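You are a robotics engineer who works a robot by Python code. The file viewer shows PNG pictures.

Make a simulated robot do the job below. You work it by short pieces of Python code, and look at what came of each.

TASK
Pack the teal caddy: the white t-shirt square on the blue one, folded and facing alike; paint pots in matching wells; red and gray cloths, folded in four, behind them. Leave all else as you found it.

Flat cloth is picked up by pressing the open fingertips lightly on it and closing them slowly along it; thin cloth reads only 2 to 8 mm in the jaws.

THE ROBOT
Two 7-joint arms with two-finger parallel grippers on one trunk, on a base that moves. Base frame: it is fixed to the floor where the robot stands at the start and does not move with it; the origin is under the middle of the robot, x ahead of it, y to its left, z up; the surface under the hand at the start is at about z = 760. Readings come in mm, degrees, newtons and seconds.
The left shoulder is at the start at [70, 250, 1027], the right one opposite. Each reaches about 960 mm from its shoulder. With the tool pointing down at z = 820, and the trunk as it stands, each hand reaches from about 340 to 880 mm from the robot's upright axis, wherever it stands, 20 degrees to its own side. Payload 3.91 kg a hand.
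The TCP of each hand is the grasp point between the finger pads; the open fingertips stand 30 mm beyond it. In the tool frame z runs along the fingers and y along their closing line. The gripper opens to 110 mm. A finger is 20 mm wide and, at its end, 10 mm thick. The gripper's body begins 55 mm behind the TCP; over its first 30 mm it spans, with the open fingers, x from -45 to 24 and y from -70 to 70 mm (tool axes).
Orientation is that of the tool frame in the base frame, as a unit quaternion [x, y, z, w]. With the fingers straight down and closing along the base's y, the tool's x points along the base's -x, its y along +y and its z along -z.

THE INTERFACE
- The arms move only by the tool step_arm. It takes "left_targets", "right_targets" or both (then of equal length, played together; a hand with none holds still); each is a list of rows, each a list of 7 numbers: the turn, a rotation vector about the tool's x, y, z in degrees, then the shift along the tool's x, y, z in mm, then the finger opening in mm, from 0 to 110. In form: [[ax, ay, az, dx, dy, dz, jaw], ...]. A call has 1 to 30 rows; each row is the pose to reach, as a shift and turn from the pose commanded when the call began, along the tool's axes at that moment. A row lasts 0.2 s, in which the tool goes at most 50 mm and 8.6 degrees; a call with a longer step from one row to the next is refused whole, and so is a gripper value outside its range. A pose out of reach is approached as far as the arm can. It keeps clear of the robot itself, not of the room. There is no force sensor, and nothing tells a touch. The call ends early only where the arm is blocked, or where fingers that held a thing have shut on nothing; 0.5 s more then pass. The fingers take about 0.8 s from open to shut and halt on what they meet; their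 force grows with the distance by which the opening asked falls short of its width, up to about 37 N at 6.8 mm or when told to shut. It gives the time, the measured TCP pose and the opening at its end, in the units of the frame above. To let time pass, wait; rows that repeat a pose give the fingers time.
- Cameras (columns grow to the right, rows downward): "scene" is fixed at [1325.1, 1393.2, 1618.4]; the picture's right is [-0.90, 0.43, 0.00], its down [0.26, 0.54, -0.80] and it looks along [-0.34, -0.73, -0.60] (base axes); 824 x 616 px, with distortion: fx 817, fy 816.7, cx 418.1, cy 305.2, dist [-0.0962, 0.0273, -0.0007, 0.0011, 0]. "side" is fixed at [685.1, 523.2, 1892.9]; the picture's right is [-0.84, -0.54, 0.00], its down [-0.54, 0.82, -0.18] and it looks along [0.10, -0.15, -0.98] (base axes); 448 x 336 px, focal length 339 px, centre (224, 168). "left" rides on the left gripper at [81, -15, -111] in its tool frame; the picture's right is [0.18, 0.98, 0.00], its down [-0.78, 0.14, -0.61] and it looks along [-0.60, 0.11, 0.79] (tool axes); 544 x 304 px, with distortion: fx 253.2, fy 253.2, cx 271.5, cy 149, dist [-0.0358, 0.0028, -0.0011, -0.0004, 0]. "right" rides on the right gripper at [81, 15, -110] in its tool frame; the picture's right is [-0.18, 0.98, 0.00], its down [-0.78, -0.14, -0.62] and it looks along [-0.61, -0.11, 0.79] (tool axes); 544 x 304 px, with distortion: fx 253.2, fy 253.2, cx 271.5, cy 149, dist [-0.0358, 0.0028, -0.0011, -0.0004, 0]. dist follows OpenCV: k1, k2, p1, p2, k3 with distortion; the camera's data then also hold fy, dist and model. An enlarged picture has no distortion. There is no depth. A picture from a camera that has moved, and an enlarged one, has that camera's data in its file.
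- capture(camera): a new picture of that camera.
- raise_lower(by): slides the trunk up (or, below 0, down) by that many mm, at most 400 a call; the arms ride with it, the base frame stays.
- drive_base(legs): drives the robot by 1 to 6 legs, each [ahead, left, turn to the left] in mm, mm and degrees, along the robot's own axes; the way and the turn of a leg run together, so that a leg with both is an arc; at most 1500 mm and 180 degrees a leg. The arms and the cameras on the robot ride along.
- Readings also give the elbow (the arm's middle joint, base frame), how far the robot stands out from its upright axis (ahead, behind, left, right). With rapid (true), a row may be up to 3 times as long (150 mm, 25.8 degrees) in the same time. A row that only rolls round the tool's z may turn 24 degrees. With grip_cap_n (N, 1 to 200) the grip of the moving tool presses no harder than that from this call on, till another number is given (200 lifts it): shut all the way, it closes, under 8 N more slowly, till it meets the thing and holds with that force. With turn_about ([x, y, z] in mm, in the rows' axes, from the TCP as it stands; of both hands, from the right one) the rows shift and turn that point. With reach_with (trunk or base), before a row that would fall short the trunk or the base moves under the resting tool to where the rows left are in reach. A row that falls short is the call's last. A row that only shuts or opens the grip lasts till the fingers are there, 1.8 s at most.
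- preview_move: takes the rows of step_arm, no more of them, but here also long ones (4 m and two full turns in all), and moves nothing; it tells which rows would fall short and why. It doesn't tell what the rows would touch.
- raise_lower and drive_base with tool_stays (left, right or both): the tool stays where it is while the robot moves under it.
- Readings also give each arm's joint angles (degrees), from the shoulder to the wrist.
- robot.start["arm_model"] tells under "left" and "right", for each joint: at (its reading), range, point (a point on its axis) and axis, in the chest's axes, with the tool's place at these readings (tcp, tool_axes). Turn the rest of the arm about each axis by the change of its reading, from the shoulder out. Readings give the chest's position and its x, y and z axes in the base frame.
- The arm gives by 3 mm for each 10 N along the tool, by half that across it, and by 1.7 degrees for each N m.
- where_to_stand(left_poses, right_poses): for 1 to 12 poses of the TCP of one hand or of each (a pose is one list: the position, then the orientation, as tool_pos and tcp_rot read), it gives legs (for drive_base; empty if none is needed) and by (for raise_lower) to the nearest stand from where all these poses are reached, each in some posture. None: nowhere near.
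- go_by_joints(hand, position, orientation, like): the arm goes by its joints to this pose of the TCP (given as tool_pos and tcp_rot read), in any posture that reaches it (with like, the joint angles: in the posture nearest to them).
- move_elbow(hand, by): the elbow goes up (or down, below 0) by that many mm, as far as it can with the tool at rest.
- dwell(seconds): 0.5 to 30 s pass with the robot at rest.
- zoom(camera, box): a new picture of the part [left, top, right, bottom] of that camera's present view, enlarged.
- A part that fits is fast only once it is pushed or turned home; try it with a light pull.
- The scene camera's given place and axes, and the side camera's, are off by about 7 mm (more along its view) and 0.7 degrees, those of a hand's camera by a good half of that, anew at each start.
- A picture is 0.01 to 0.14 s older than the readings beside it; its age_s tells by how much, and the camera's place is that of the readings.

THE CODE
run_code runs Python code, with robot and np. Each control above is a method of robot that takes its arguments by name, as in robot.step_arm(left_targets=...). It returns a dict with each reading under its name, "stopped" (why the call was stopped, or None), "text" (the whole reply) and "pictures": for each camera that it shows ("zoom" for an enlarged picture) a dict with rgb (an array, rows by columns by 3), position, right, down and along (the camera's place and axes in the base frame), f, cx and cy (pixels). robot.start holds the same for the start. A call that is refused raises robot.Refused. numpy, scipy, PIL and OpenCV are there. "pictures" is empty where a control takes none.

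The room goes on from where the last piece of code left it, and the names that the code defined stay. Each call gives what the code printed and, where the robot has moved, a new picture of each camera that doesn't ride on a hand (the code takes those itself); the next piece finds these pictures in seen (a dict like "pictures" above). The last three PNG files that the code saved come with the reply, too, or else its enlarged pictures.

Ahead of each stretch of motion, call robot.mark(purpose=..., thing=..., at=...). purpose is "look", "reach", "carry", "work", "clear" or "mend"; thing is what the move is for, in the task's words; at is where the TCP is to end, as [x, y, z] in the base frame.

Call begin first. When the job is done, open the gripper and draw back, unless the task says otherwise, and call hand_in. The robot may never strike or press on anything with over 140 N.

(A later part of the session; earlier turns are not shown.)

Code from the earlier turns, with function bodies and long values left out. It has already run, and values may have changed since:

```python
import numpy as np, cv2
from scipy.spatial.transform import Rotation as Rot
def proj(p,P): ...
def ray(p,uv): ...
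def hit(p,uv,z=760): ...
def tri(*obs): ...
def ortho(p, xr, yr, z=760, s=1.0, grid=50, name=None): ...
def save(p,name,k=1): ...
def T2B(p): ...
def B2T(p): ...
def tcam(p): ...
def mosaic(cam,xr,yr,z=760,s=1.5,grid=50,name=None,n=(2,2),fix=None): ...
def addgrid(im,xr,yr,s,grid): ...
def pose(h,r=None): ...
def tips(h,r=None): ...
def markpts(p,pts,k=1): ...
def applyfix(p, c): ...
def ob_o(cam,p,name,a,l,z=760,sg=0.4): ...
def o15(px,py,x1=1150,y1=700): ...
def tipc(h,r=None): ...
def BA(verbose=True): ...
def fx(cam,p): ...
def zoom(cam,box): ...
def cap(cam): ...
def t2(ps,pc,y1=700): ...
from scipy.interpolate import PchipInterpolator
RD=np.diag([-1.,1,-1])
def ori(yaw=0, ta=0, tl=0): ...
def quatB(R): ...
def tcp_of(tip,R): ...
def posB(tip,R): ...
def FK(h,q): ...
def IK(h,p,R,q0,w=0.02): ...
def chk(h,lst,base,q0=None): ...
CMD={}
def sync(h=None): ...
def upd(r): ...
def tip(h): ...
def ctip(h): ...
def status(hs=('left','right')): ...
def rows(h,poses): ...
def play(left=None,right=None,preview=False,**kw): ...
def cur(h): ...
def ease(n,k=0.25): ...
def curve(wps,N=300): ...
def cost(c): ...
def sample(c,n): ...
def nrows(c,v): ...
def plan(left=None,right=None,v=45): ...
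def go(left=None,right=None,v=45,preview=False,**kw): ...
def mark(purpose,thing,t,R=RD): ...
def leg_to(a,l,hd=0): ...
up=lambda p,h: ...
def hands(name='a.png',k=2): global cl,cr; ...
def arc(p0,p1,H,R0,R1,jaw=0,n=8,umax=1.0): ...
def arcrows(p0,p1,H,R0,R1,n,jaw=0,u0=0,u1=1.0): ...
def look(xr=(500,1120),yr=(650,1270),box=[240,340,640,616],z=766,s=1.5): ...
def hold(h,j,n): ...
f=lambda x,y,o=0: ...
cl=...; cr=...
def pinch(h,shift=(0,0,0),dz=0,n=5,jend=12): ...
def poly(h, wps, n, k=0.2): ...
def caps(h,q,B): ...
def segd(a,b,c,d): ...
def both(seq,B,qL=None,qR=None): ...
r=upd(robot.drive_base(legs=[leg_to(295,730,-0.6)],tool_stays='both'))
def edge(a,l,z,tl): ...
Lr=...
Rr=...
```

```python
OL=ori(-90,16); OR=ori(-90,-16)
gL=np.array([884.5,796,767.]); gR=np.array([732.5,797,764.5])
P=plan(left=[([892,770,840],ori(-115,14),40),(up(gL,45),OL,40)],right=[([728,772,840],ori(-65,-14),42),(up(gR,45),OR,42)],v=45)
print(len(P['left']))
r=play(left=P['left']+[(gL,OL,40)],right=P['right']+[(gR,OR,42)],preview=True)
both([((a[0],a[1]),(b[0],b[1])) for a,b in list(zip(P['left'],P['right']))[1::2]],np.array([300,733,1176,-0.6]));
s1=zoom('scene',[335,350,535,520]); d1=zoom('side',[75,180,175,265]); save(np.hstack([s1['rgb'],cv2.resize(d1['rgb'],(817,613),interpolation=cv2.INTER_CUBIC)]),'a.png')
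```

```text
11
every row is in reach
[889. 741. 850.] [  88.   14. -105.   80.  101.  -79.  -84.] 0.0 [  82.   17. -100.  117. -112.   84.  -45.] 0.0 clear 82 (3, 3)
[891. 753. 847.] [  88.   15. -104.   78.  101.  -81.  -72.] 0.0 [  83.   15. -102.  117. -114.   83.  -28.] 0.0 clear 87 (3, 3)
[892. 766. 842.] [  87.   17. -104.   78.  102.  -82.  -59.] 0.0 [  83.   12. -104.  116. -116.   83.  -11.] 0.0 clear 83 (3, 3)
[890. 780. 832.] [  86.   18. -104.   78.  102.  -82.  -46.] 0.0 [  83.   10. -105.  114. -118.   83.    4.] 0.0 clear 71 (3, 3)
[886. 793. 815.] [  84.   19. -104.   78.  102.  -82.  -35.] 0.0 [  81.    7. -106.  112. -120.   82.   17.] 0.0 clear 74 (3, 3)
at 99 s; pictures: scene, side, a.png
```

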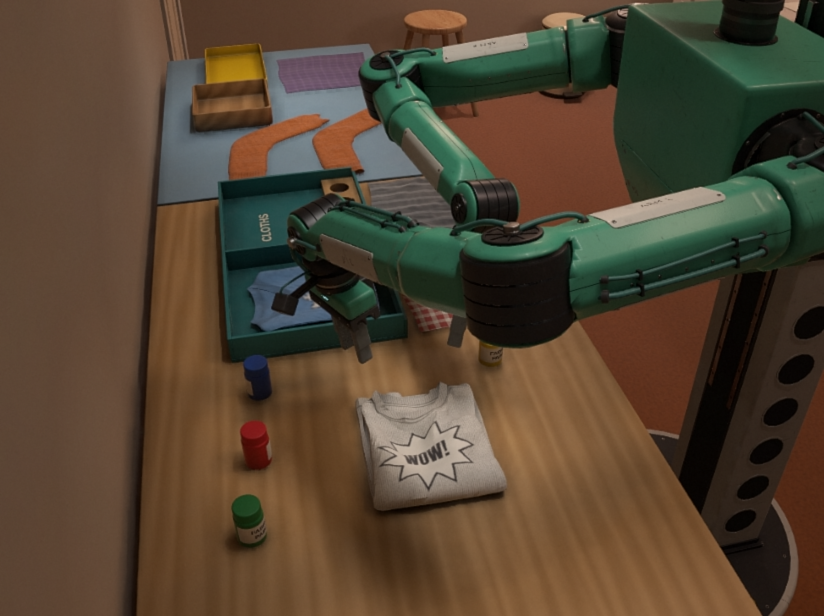

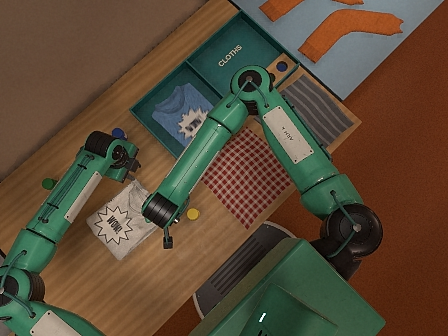

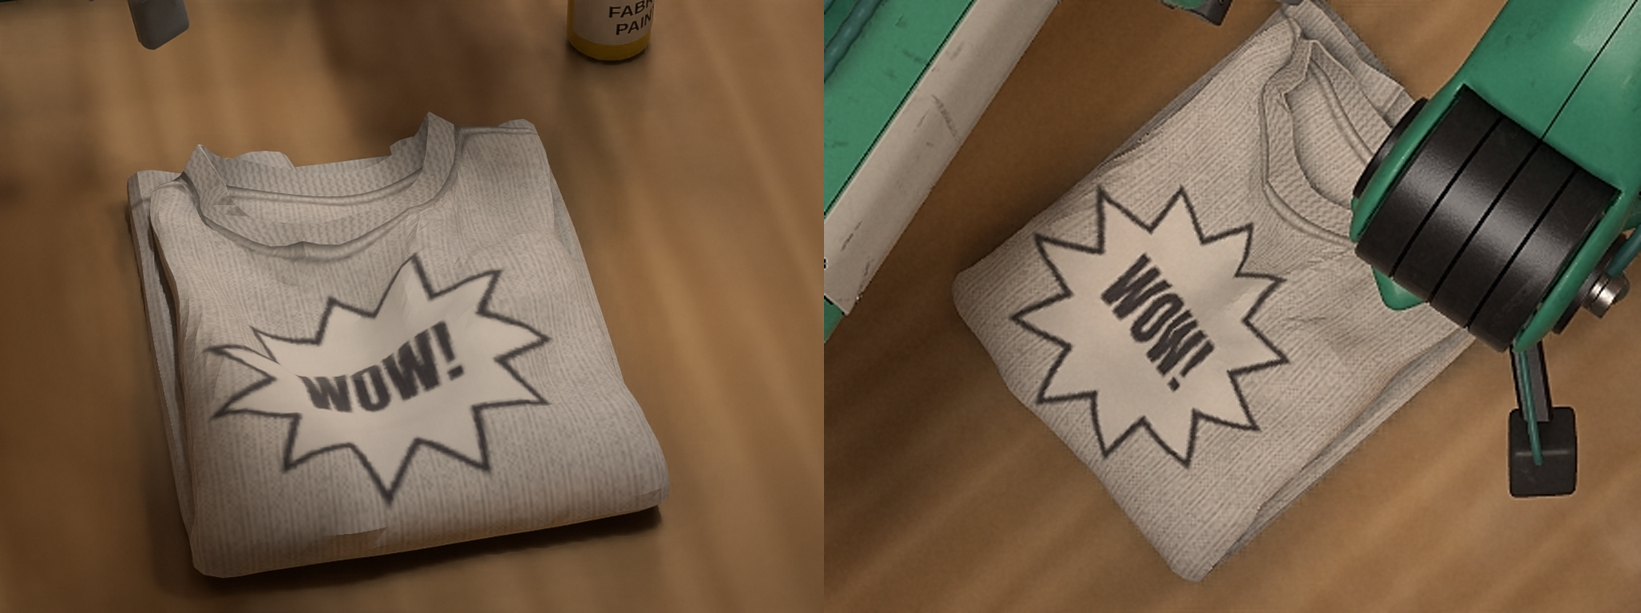

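```python
k=817/448
g=lambda x,y:((x-824+0.5)/k-0.5,(y+0.5)/k-0.5)
for a,b in [((389,502),(1013,317)),((287,470),(1037,236)),((213,417),(1100,186)),((208,349),(1183,188)),((254,329),(1250,227)),((331,298),(1283,279)),((416,255),(1287,360)),((500,270),(1256,429)),((549,340),(1187,466)),((548,403),(1103,456)),((488,469),(1037,402)),((453,372),(1174,384)),((200,146),(1308,40))]:
    print(tri((s1,a),(d1,g(*b))))
mark('reach','white t-shirt',gL)
play(**P); status(); hands()
a=ortho(cl,(800,940),(730,890),z=778,s=3.2,grid=20);b=ortho(cr,(680,820),(730,890),z=778,s=3.2,grid=20)
save(np.hstack([a,b]),'b.png')
```

```text
(array([848.4, 949.7, 795.8]), [array([-52.3, -13.3]), array([ 8.1, 22.6])])
(array([875.4, 919.4, 784.7]), [array([-39.3, -10.3]), array([ 6.6, 17. ])])
(array([886.2, 882.9, 772.8]), [array([-11.1,  -2.8]), array([2. , 4.8])])
(array([870.7, 852.8, 771.4]), [array([18.8,  4.4]), array([-3.7, -8.2])])
(array([843.9, 842. , 763.5]), [array([34.5,  7.3]), array([ -6.8, -15.2])])
(array([812.8, 844.5, 776.3]), [array([35.3,  6.9]), array([ -6.8, -15.8])])
(array([780.3, 860.3, 807.9]), [array([41.5,  7.3]), array([ -7.8, -18.8])])
(array([759.9, 887.8, 823.4]), [array([29.1,  5. ]), array([ -5.1, -13.2])])
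(array([760.3, 922.5, 823.4]), [array([4.8, 0.9]), array([-0.8, -2.2])])
(array([778.8, 948.9, 825.2]), [array([-23.2,  -4.7]), array([ 3.5, 10.3])])
(array([811.5, 960.2, 814. ]), [array([-44.1, -10.1]), array([ 6.6, 19.3])])
(array([794. , 909.3, 801. ]), [array([1.8, 0.4]), array([-0.3, -0.8])])
(array([864.9, 765.8, 801.9]), [array([-1.8, -0.5]), array([0.4, 0.8])])
left tip [882.6 794.7 813.2] cmd [884.5 796.  812. ] rot err [-0.2 -0.1 -0.1] jaw 39.8 q [  90.   19. -113.   80.  108.  -76.  -33.] elb [ 758. 1087. 1167.]
right tip [731.  795.  810.5] cmd [732.5 797.  809.5] rot err [-0.1 -0.2 -0. ] jaw 43.0 q [  67.    9.  -93.  113. -130.   96.   12.] elb [ 731.  431. 1015.]
base [299.7 732.9] -0.6 chest z 1173.5 t 101.5
at 101 s; pictures: scene, side, a.png, b.png
```

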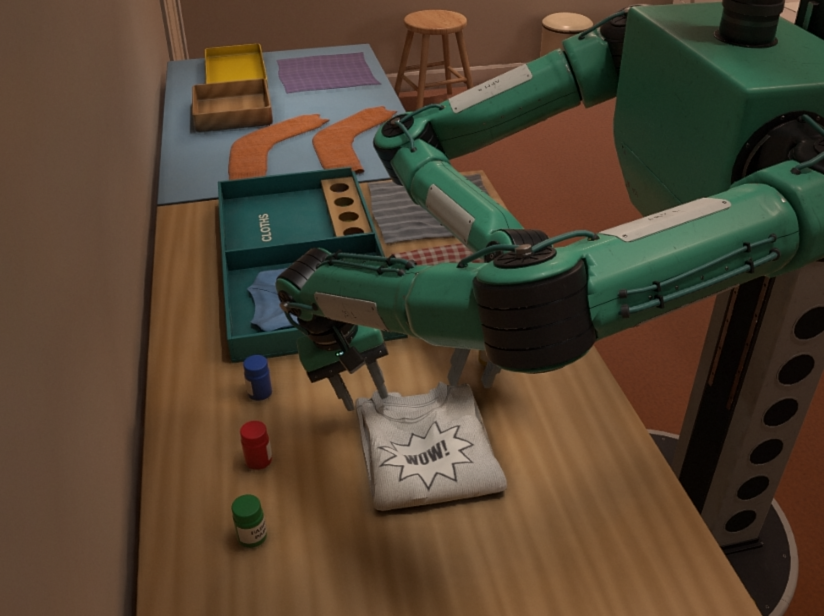

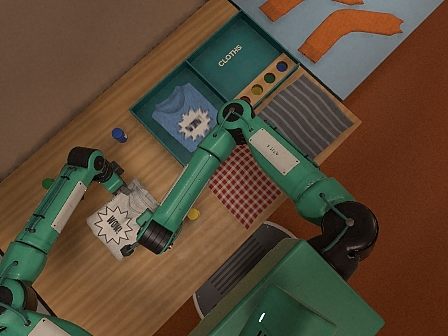

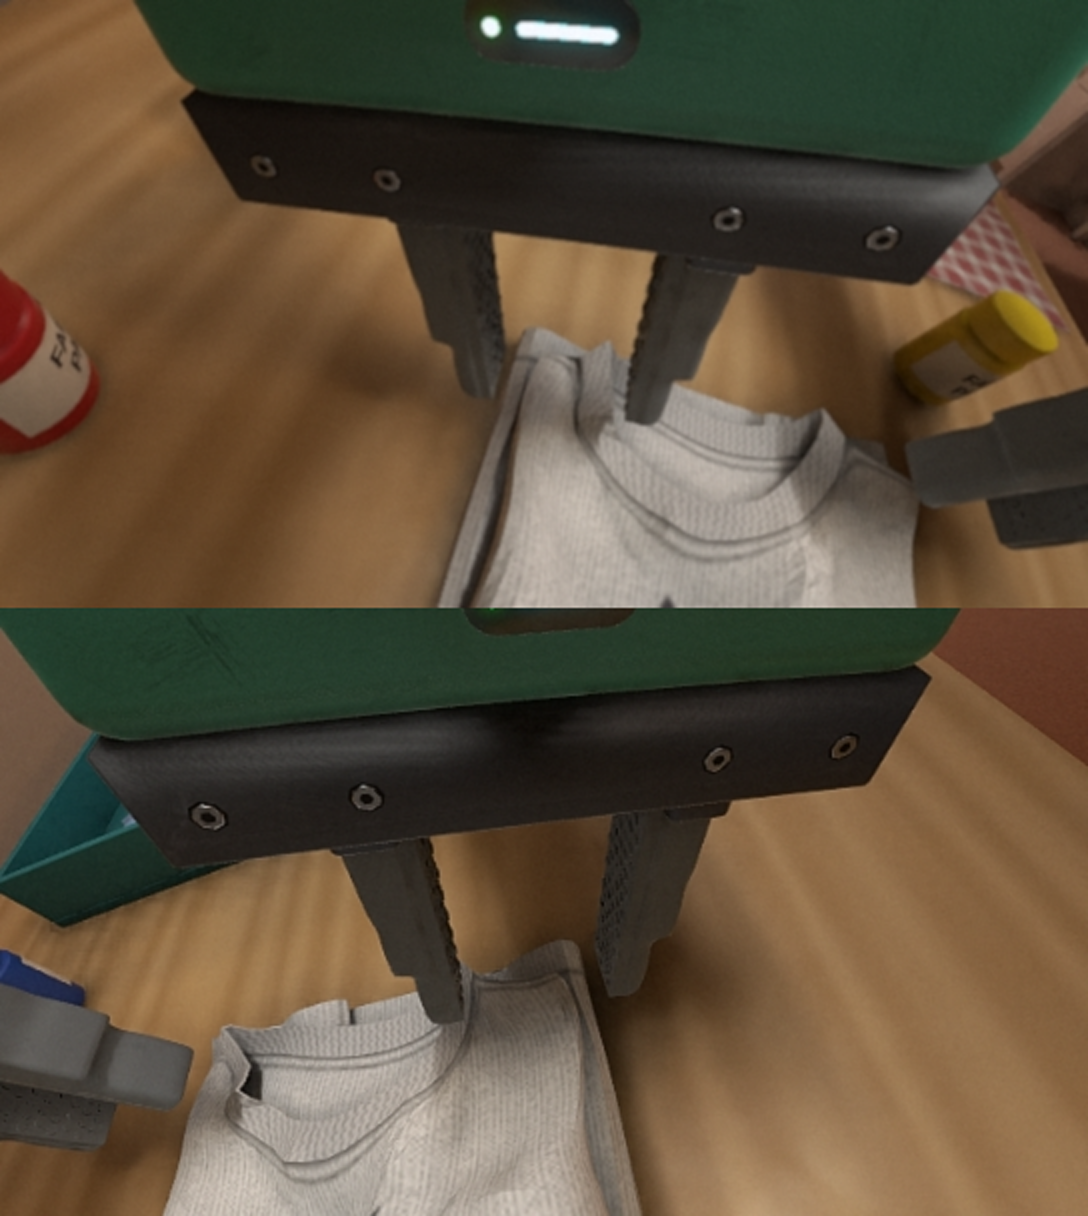

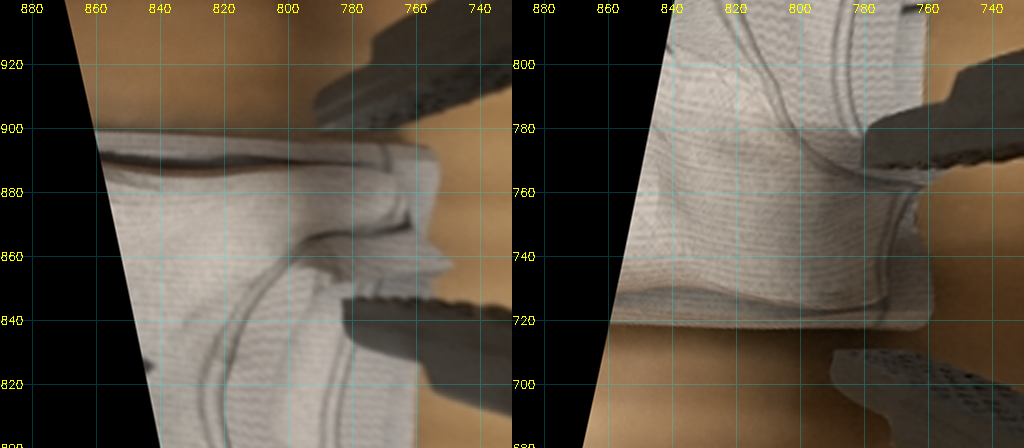

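```python
gL=np.array([885,797,767.]); gR=np.array([732,798,764.5])
go(left=[(gL,OL,40)],right=[(gR,OR,42)],v=14); status(); hands(); save(zoom('scene',[315,350,535,520]),'c.png')
```

```text
left tip [882.8 795.5 771.5] cmd [885. 797. 767.] rot err [-0.1 -0.3 -0.2] jaw 39.4 q [  86.   17. -114.   77.  106.  -73.  -35.] elb [ 758. 1077. 1145.]
right tip [729.6 796.4 767.1] cmd [732.  798.  764.5] rot err [-0.1 -0.2  0.2] jaw 42.8 q [  63.    9.  -97.  109. -135.   92.   11.] elb [721. 430. 999.]
base [299.7 732.9] -0.6 chest z 1179.1 t 102.5
at 103 s; pictures: scene, side, a.png, c.png
```

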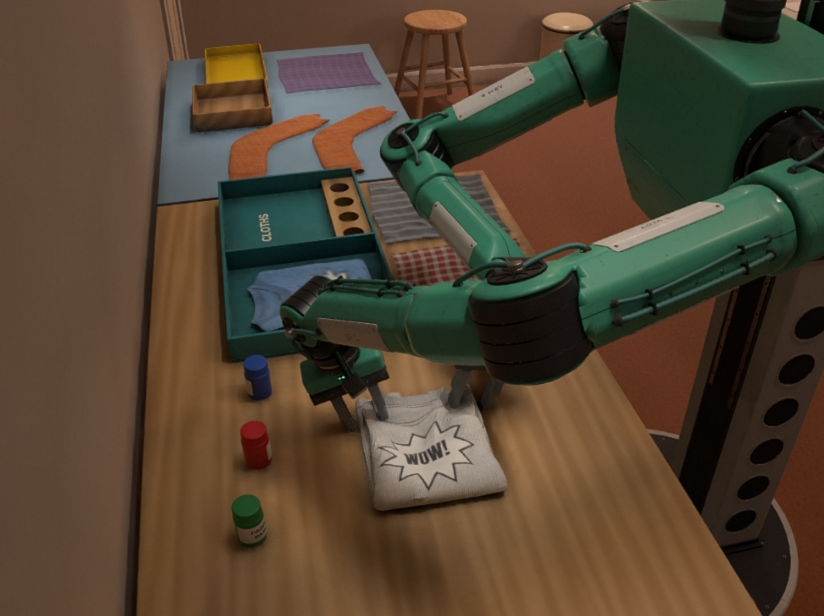

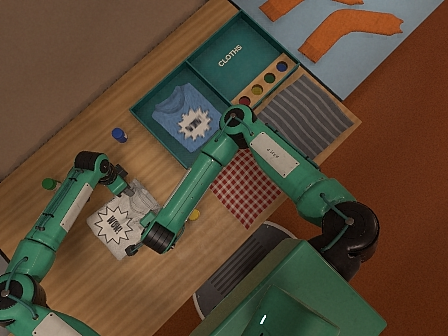

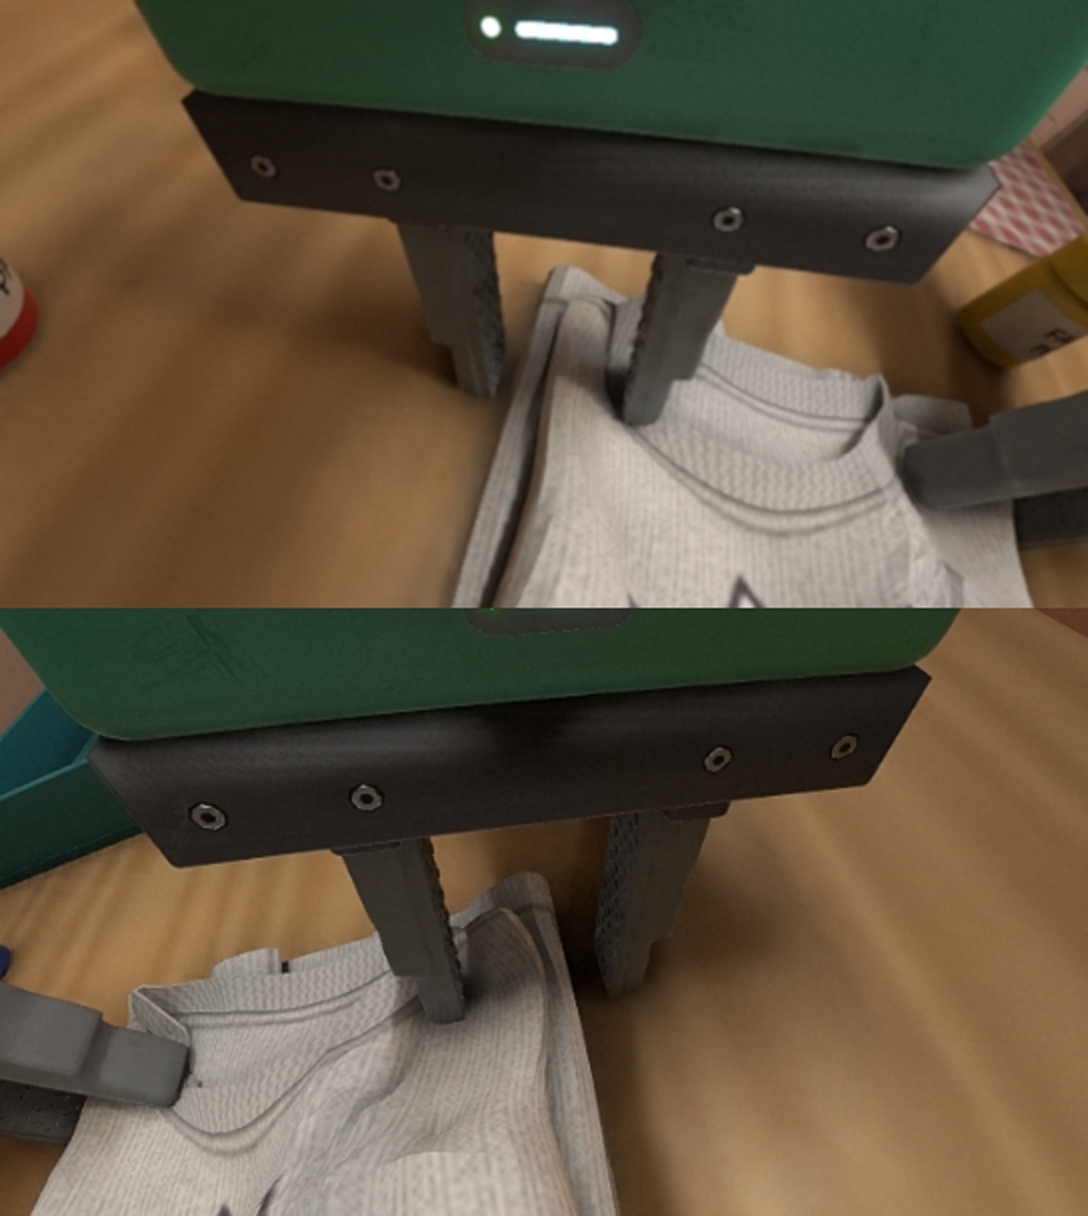

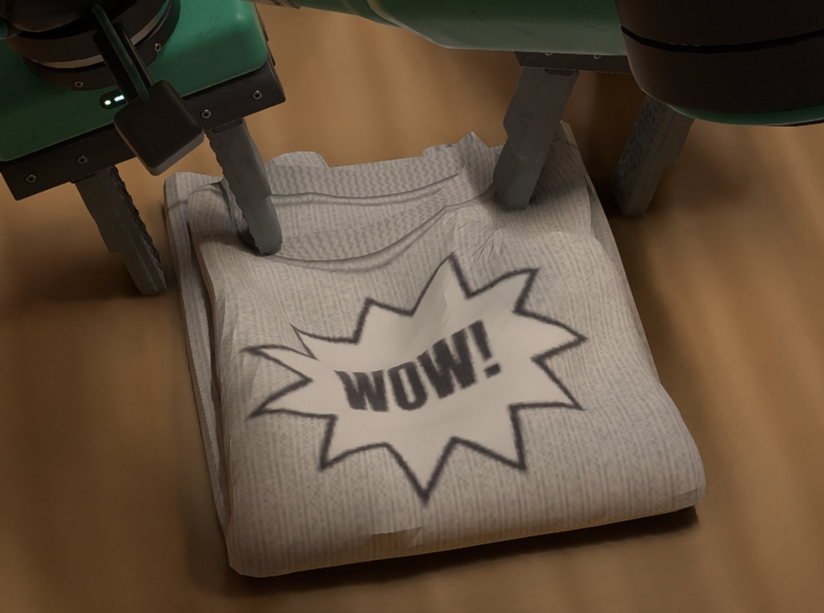

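```python
play(left=pinch('left',(-16.5,0,-4.5),dz=1.5,n=6),right=pinch('right',(17.5,0,-4.8),dz=0,n=6)); status(); hands(); save(zoom('scene',[315,350,535,520]),'c.png')
```

```text
left tip [867.8 795.2 769.3] cmd [868.5 797.  764. ] rot err [-0.1 -0.1 -0.2] jaw 6.3 q [  86.   18. -114.   80.  105.  -72.  -32.] elb [ 757. 1083. 1144.]
right tip [746.  797.  764.1] cmd [749.5 798.  759.7] rot err [ 0.4 -0.1  0.1] jaw 6.6 q [  64.   10.  -96.  107. -134.   90.    9.] elb [ 722.  427. 1001.]
base [299.7 732.9] -0.6 chest z 1178.9 t 104.4
at 105 s; pictures: scene, side, a.png, c.png
```

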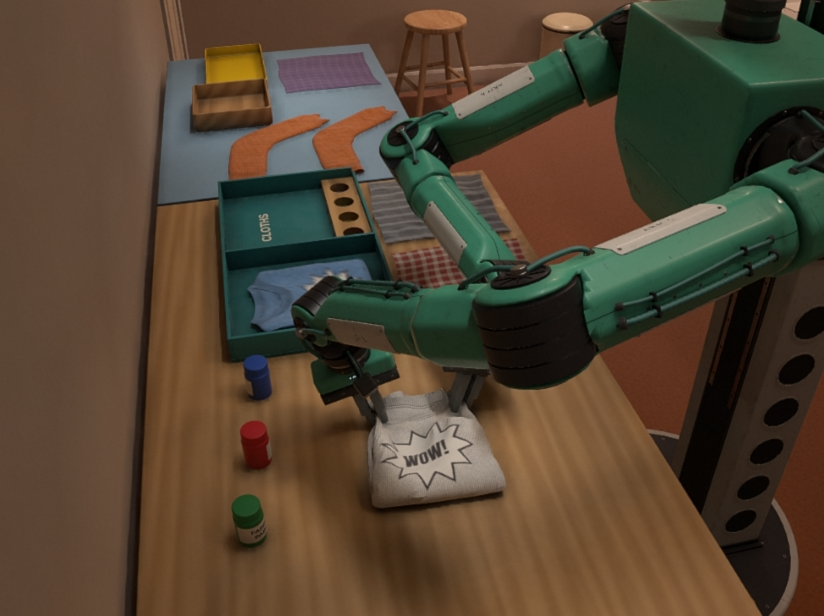

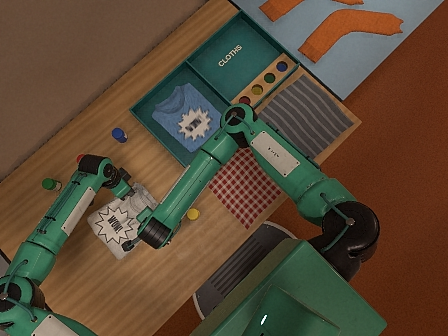

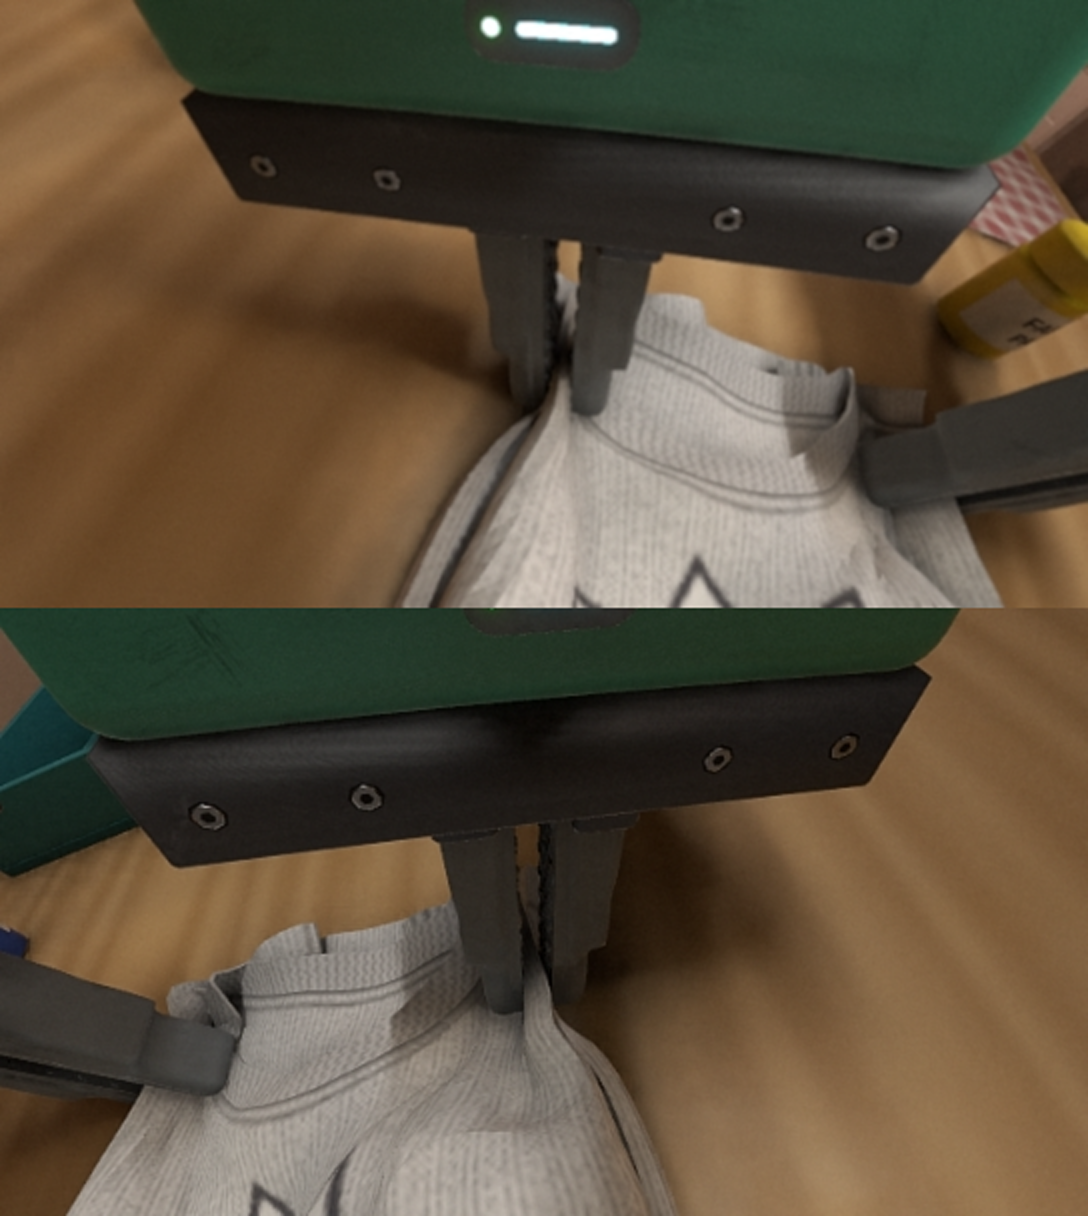

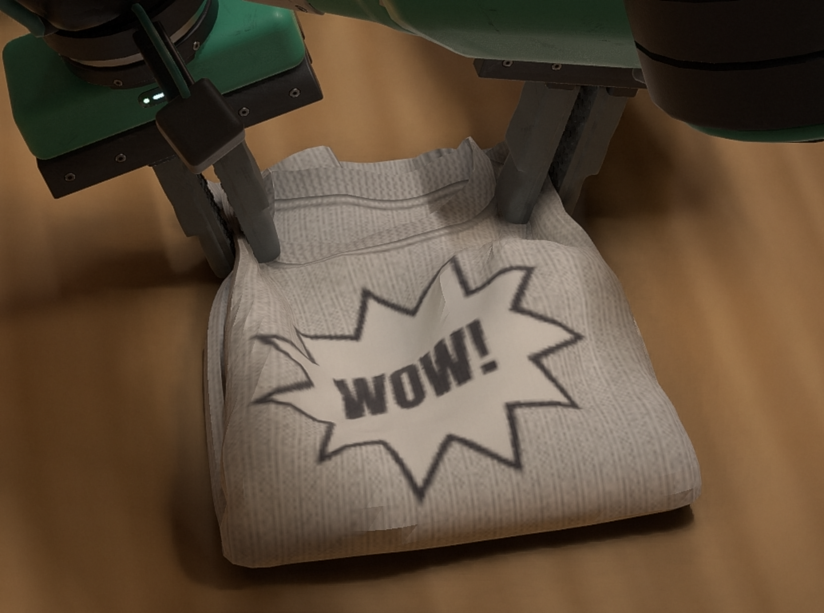

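```python
mark('carry','white t-shirt',[992,540,805])
def oriL(yaw,out,back):
    # hand pair frame: yaw of the pair (0 = cameras toward the robot), out = lean to the pair's left, back = lean toward the camera side
    Rz=Rot.from_euler('z',yaw,degrees=True).as_matrix()
    return Rz@Rot.from_euler('y',-back,degrees=True).as_matrix()@Rot.from_euler('x',-out,degrees=True).as_matrix()@RD
SEP=60.5
def pair(c,yaw,back,jaw=0,sep=None,out=16,dz=1.8):
    sep=sep or SEP; n=np.array([-np.sin(np.radians(yaw)),np.cos(np.radians(yaw)),0])
    return (np.array(c,float)+n*sep+[0,0,dz],oriL(yaw,out,back),jaw),(np.array(c,float)-n*sep-[0,0,dz],oriL(yaw,-out,back),jaw)
print(np.abs(oriL(-90,16,0)-OL).max(),np.abs(oriL(-90,-16,0)-OR).max())
a,b=pair([808.5,812,835],-90,10)
go(left=[a],right=[b],v=16); status(); hands(); save(zoom('scene',[315,310,555,520]),'c.png')
```

```text
6.120378777496586e-17 6.120378777496586e-17
left tip [867.4 811.2 838.6] cmd [869.  812.  836.8] rot err [-0.2  0.1  0.1] jaw 5.3 q [  90.   28. -109.   88.  110.  -71.  -37.] elb [ 736. 1144. 1171.]
right tip [745.9 810.4 834.6] cmd [748.  812.  833.2] rot err [0.  0.  0.1] jaw 6.3 q [  75.    2.  -97.  105. -120.  100.   12.] elb [ 752.  483. 1069.]
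base [299.7 732.9] -0.6 chest z 1177.1 t 106.3
at 107 s; pictures: scene, side, a.png, c.png
```

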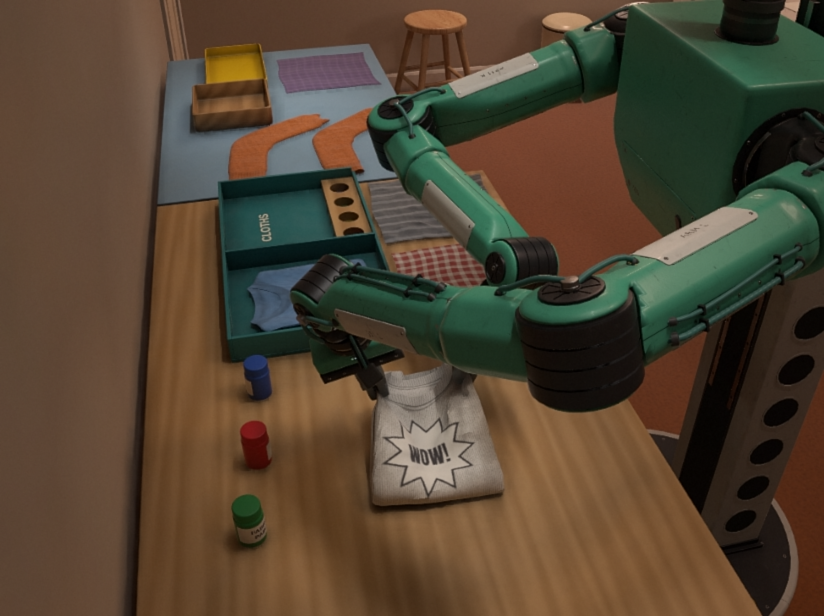

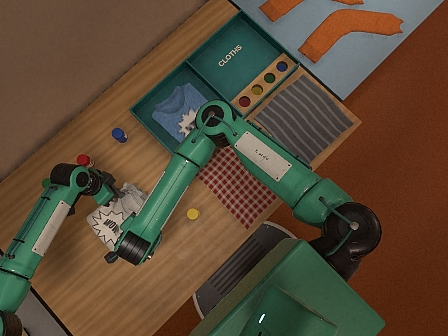

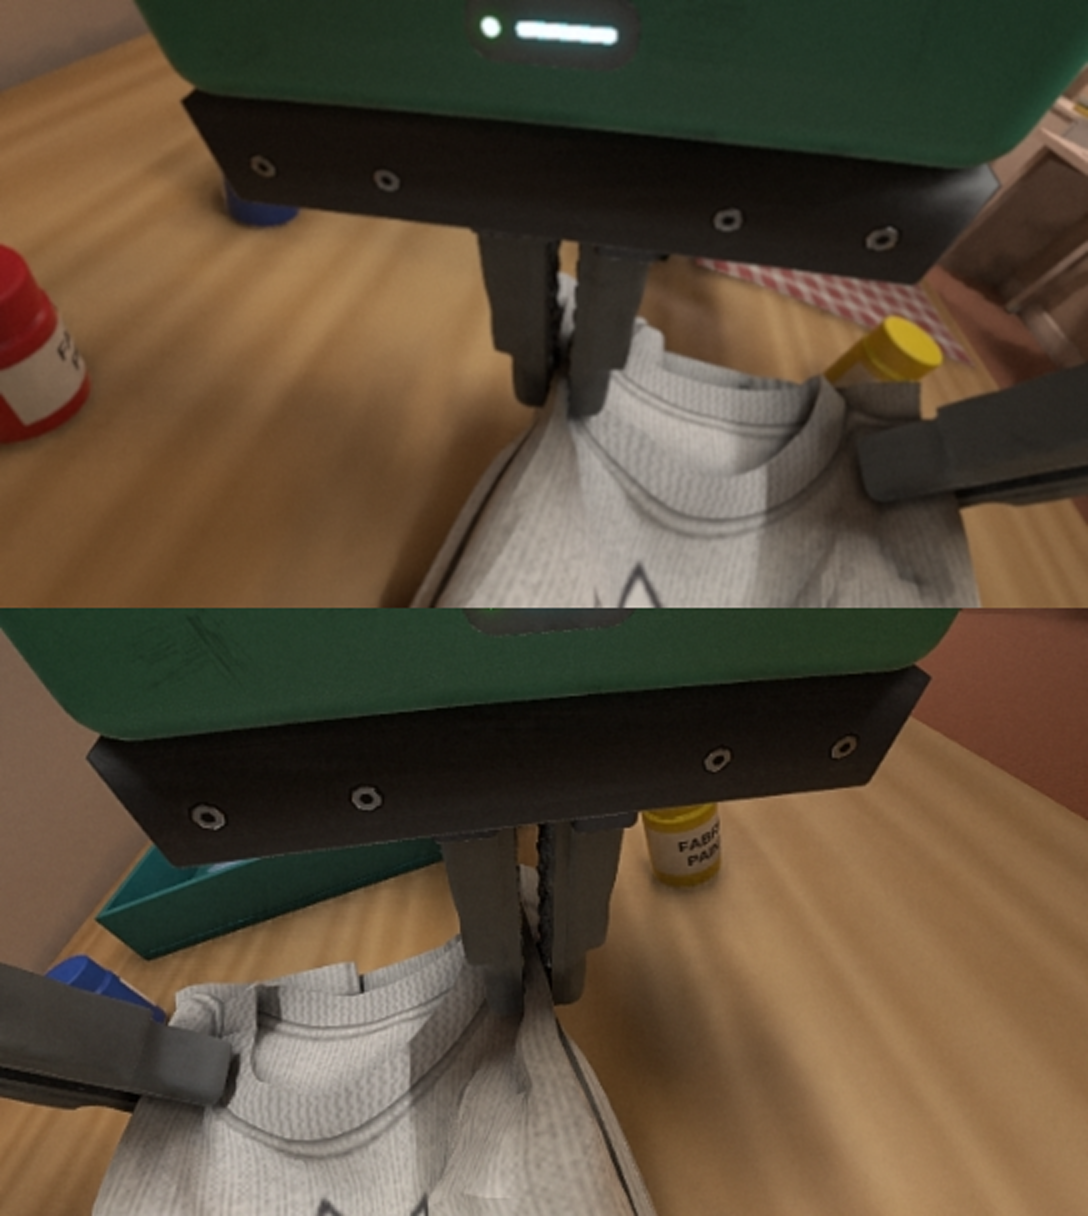

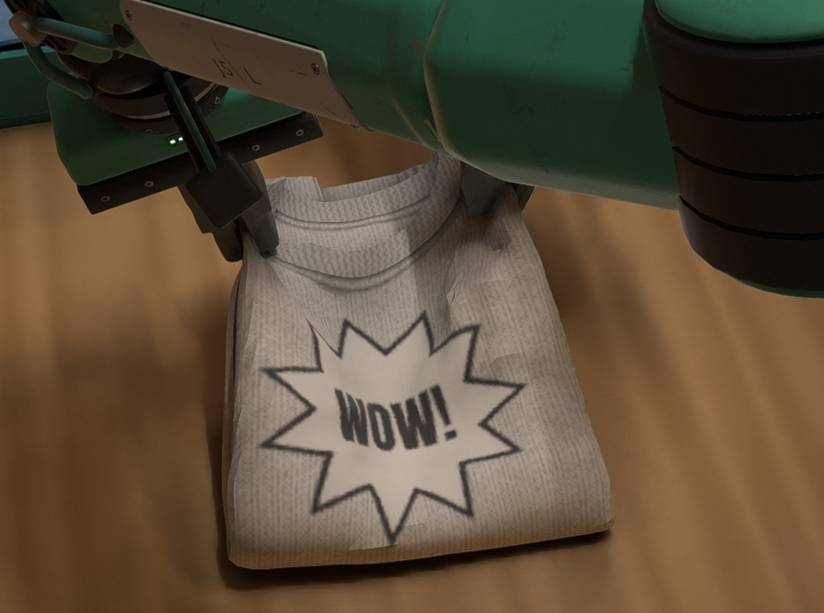

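```python
def pairrows(W,n,k=0.2):
    # W rows: a,l,z,yaw,back
    W=np.array(W,float); d=np.maximum(np.linalg.norm(np.diff(W[:,:3],axis=0),axis=1)+np.abs(np.diff(W[:,3]))*1.0,np.abs(np.diff(W[:,3]))*5.8); s=np.r_[0,np.cumsum(d)]; s/=s[-1]
    X=PchipInterpolator(s,W)(np.clip(ease(n,k),0,1)); pr=[pair(x[:3],x[3],x[4]) for x in X]
    return [p[0] for p in pr],[p[1] for p in pr]
Lr,Rr=pairrows([[808.5,812,835,-90,10],[809,845,920,-90,10],[815,850,985,-82,10],[845,790,1025,-45,18],[870,723,1028,0,28]],26)
r=play(left=Lr,right=Rr,preview=True)
both([((a[0],a[1]),(b[0],b[1])) for a,b in list(zip(Lr,Rr))[1::3]],np.array([300,733,1177,-0.6]));
print('at caddy')
seq=[tuple((p[0],p[1]) for p in pair(x[:3],0,x[3])) for x in ([870,480,1028,28],[870,480,950,25],[940,480,880,15],[985,480,805,0])]
both(seq,np.array([300,490,1177,-0.6]));
```

```text
every row is in reach
[869. 822. 856.] [  88.   29. -105.   87.  109.  -75.  -37.] 0.0 [  85.   -1. -104.  103. -111.   92.   15.] 0.0 clear 40 (3, 3)
[869. 845. 921.] [  93.   33. -101.   90.  111.  -81.  -37.] 0.0 [  96.   -5. -103.  102. -100.   90.   15.] 0.0 clear 47 (3, 3)
[876. 860. 991.] [ 98.  36. -99.  92. 115. -84. -28.] 0.0 [ 105.   -2. -101.  104.  -93.   87.    4.] 0.0 clear 37 (3, 3)
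[ 884.  855. 1014.] [ 99.  39. -97.  94. 115. -80. -15.] 0.0 [ 110.    4. -102.  109.  -92.   83.  -12.] 0.0 clear 42 (3, 3)
[ 888.  838. 1025.] [ 99.  41. -95.  99. 111. -72.   3.] 0.0 [ 112.   12. -104.  114.  -96.   80.  -30.] 0.0 clear 37 (3, 3)
[ 886.  824. 1028.] [ 99.  43. -94. 105. 103. -65.  23.] 0.0 [ 111.   20. -105.  118. -101.   76.  -48.] 0.0 clear 45 (3, 3)
[ 881.  809. 1029.] [ 99.  43. -94. 112.  90. -62.  47.] 0.0 [ 109.   28. -104.  120. -105.   71.  -67.] 0.0 clear 43 (3, 3)
[ 874.  792. 1030.] [ 99.  40. -94. 117.  76. -65.  72.] 0.0 [ 106.   35. -103.  120. -107.   65.  -87.] 0.0 clear 41 (3, 3)
[ 870.  784. 1030.] [ 98.  38. -94. 119.  71. -68.  83.] 0.0 [ 104.   38. -101.  119. -107.   63.  -98.] 0.0 clear 41 (3, 3)
at caddy
[ 870.  540. 1030.] [ 93.  38. -88. 119.  69. -73.  81.] 0.0 [  94.   39.  -89.  119. -110.   71. -101.] 0.0 clear 43 (3, 3)
[870. 540. 952.] [ 86.  38. -91. 117.  63. -69.  82.] 0.0 [  87.   39.  -93.  117. -116.   66. -100.] 0.0 clear 49 (3, 3)
[940. 540. 882.] [ 80.  32. -90.  97.  74. -65.  65.] 0.0 [  81.   32.  -93.   96. -105.   63. -116.] 0.0 clear 40 (3, 3)
[985. 540. 807.] [ 74.  22. -87.  71.  88. -70.  47.] 0.0 [  75.   22.  -89.   70.  -90.   69. -135.] 0.0 clear 33 (3, 3)
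at 110 s; pictures: scene, side
```

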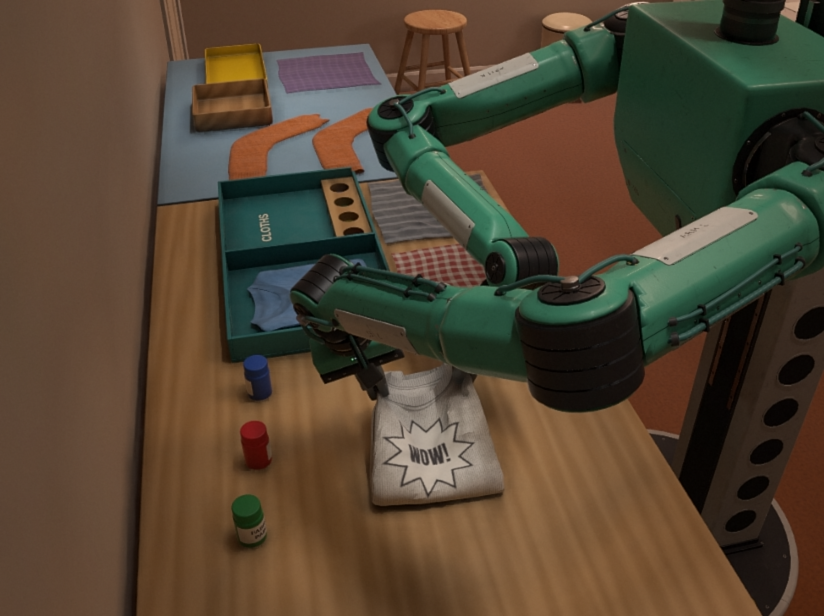

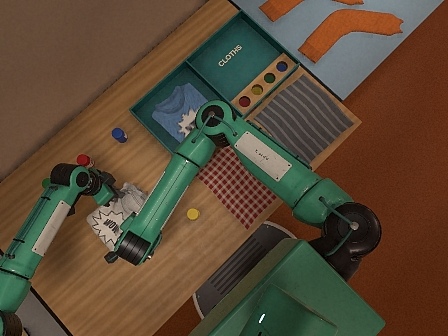

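```python
play(left=Lr,right=Rr); status(); hands(); save(zoom('scene',[260,180,600,500]),'c.png')
```

```text
left tip [ 868.   780.9 1031.5] cmd [ 870.   783.5 1029.8] rot err [-0.1 -0.2  0. ] jaw 5.1 q [ 118.   34. -115.  120.   77.  -53.   90.] elb [ 679. 1185. 1331.]
right tip [ 868.2  660.1 1027.1] cmd [ 870.   662.5 1026.2] rot err [ 0.1 -0.3 -0.1] jaw 6.1 q [  96.   39.  -91.  121. -110.   70.  -99.] elb [ 684.  237. 1212.]
base [299.7 732.9] -0.6 chest z 1177.1 t 119.1
at 120 s; pictures: scene, side, a.png, c.png
```

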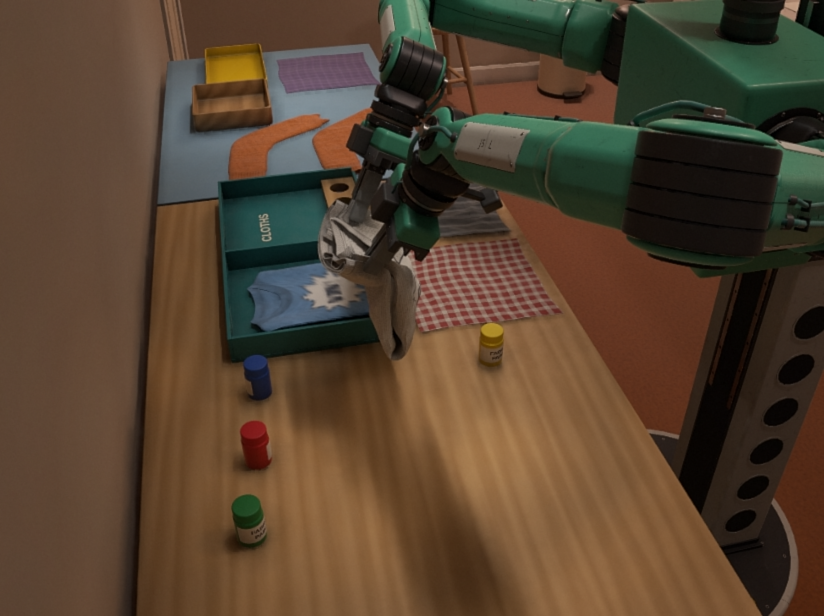

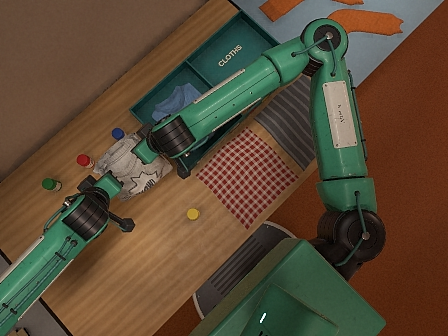

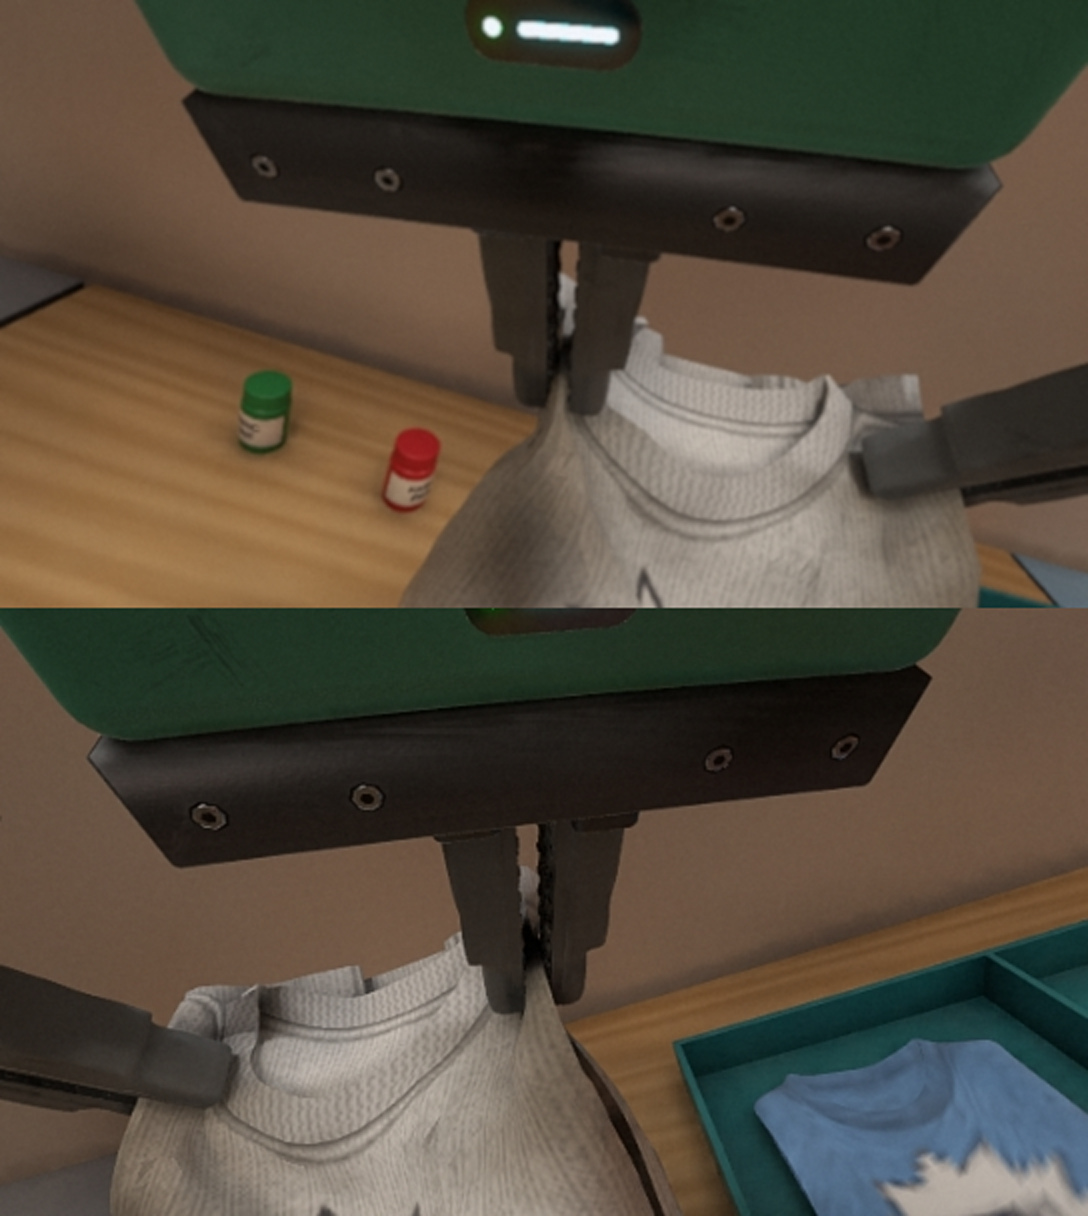

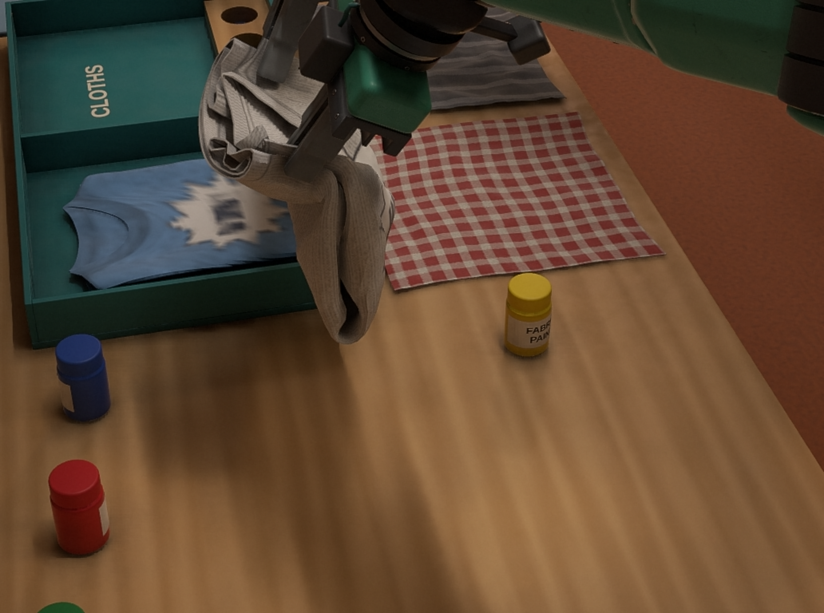

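```python
def hitl(p,uv,l):
    d=ray(p,uv); return p['position']+d*(l-p['position'][1])/d[1]
sc=cap('scene'); bt=hitl(sc,(397,358),806); print('bottom',bt)
if bt[2]>835:
    r=upd(robot.drive_base(legs=[leg_to(300,490,-0.6)])); sync()
    for h in ('left','right'):
        p,R=CMD[h]; CMD[h]=(p+[1.6,1.8,-1.2],R)
    status(); hands(); s1=zoom('scene',[220,110,480,350]); save(s1,'c.png'); d1=zoom('side',[110,60,290,200]); save(d1,'b.png',2)
```

```text
bottom [839.10835726 806.         892.72356647]
left tip [ 868.3  534.  1031.6] cmd [ 869.9  535.8 1030.4] rot err [0. 0. 0.] jaw 5.1 q [ 118.   34. -115.  120.   77.  -53.   90.] elb [ 680.  939. 1331.]
right tip [ 868.   412.7 1027. ] cmd [ 869.6  414.5 1025.8] rot err [0. 0. 0.] jaw 6.1 q [  96.   39.  -91.  121. -110.   70.  -99.] elb [ 683.  -10. 1212.]
base [300.1 480.8] -0.4 chest z 1177.1 t 125.7
at 126 s; pictures: scene, side, a.png, c.png, b.png
```

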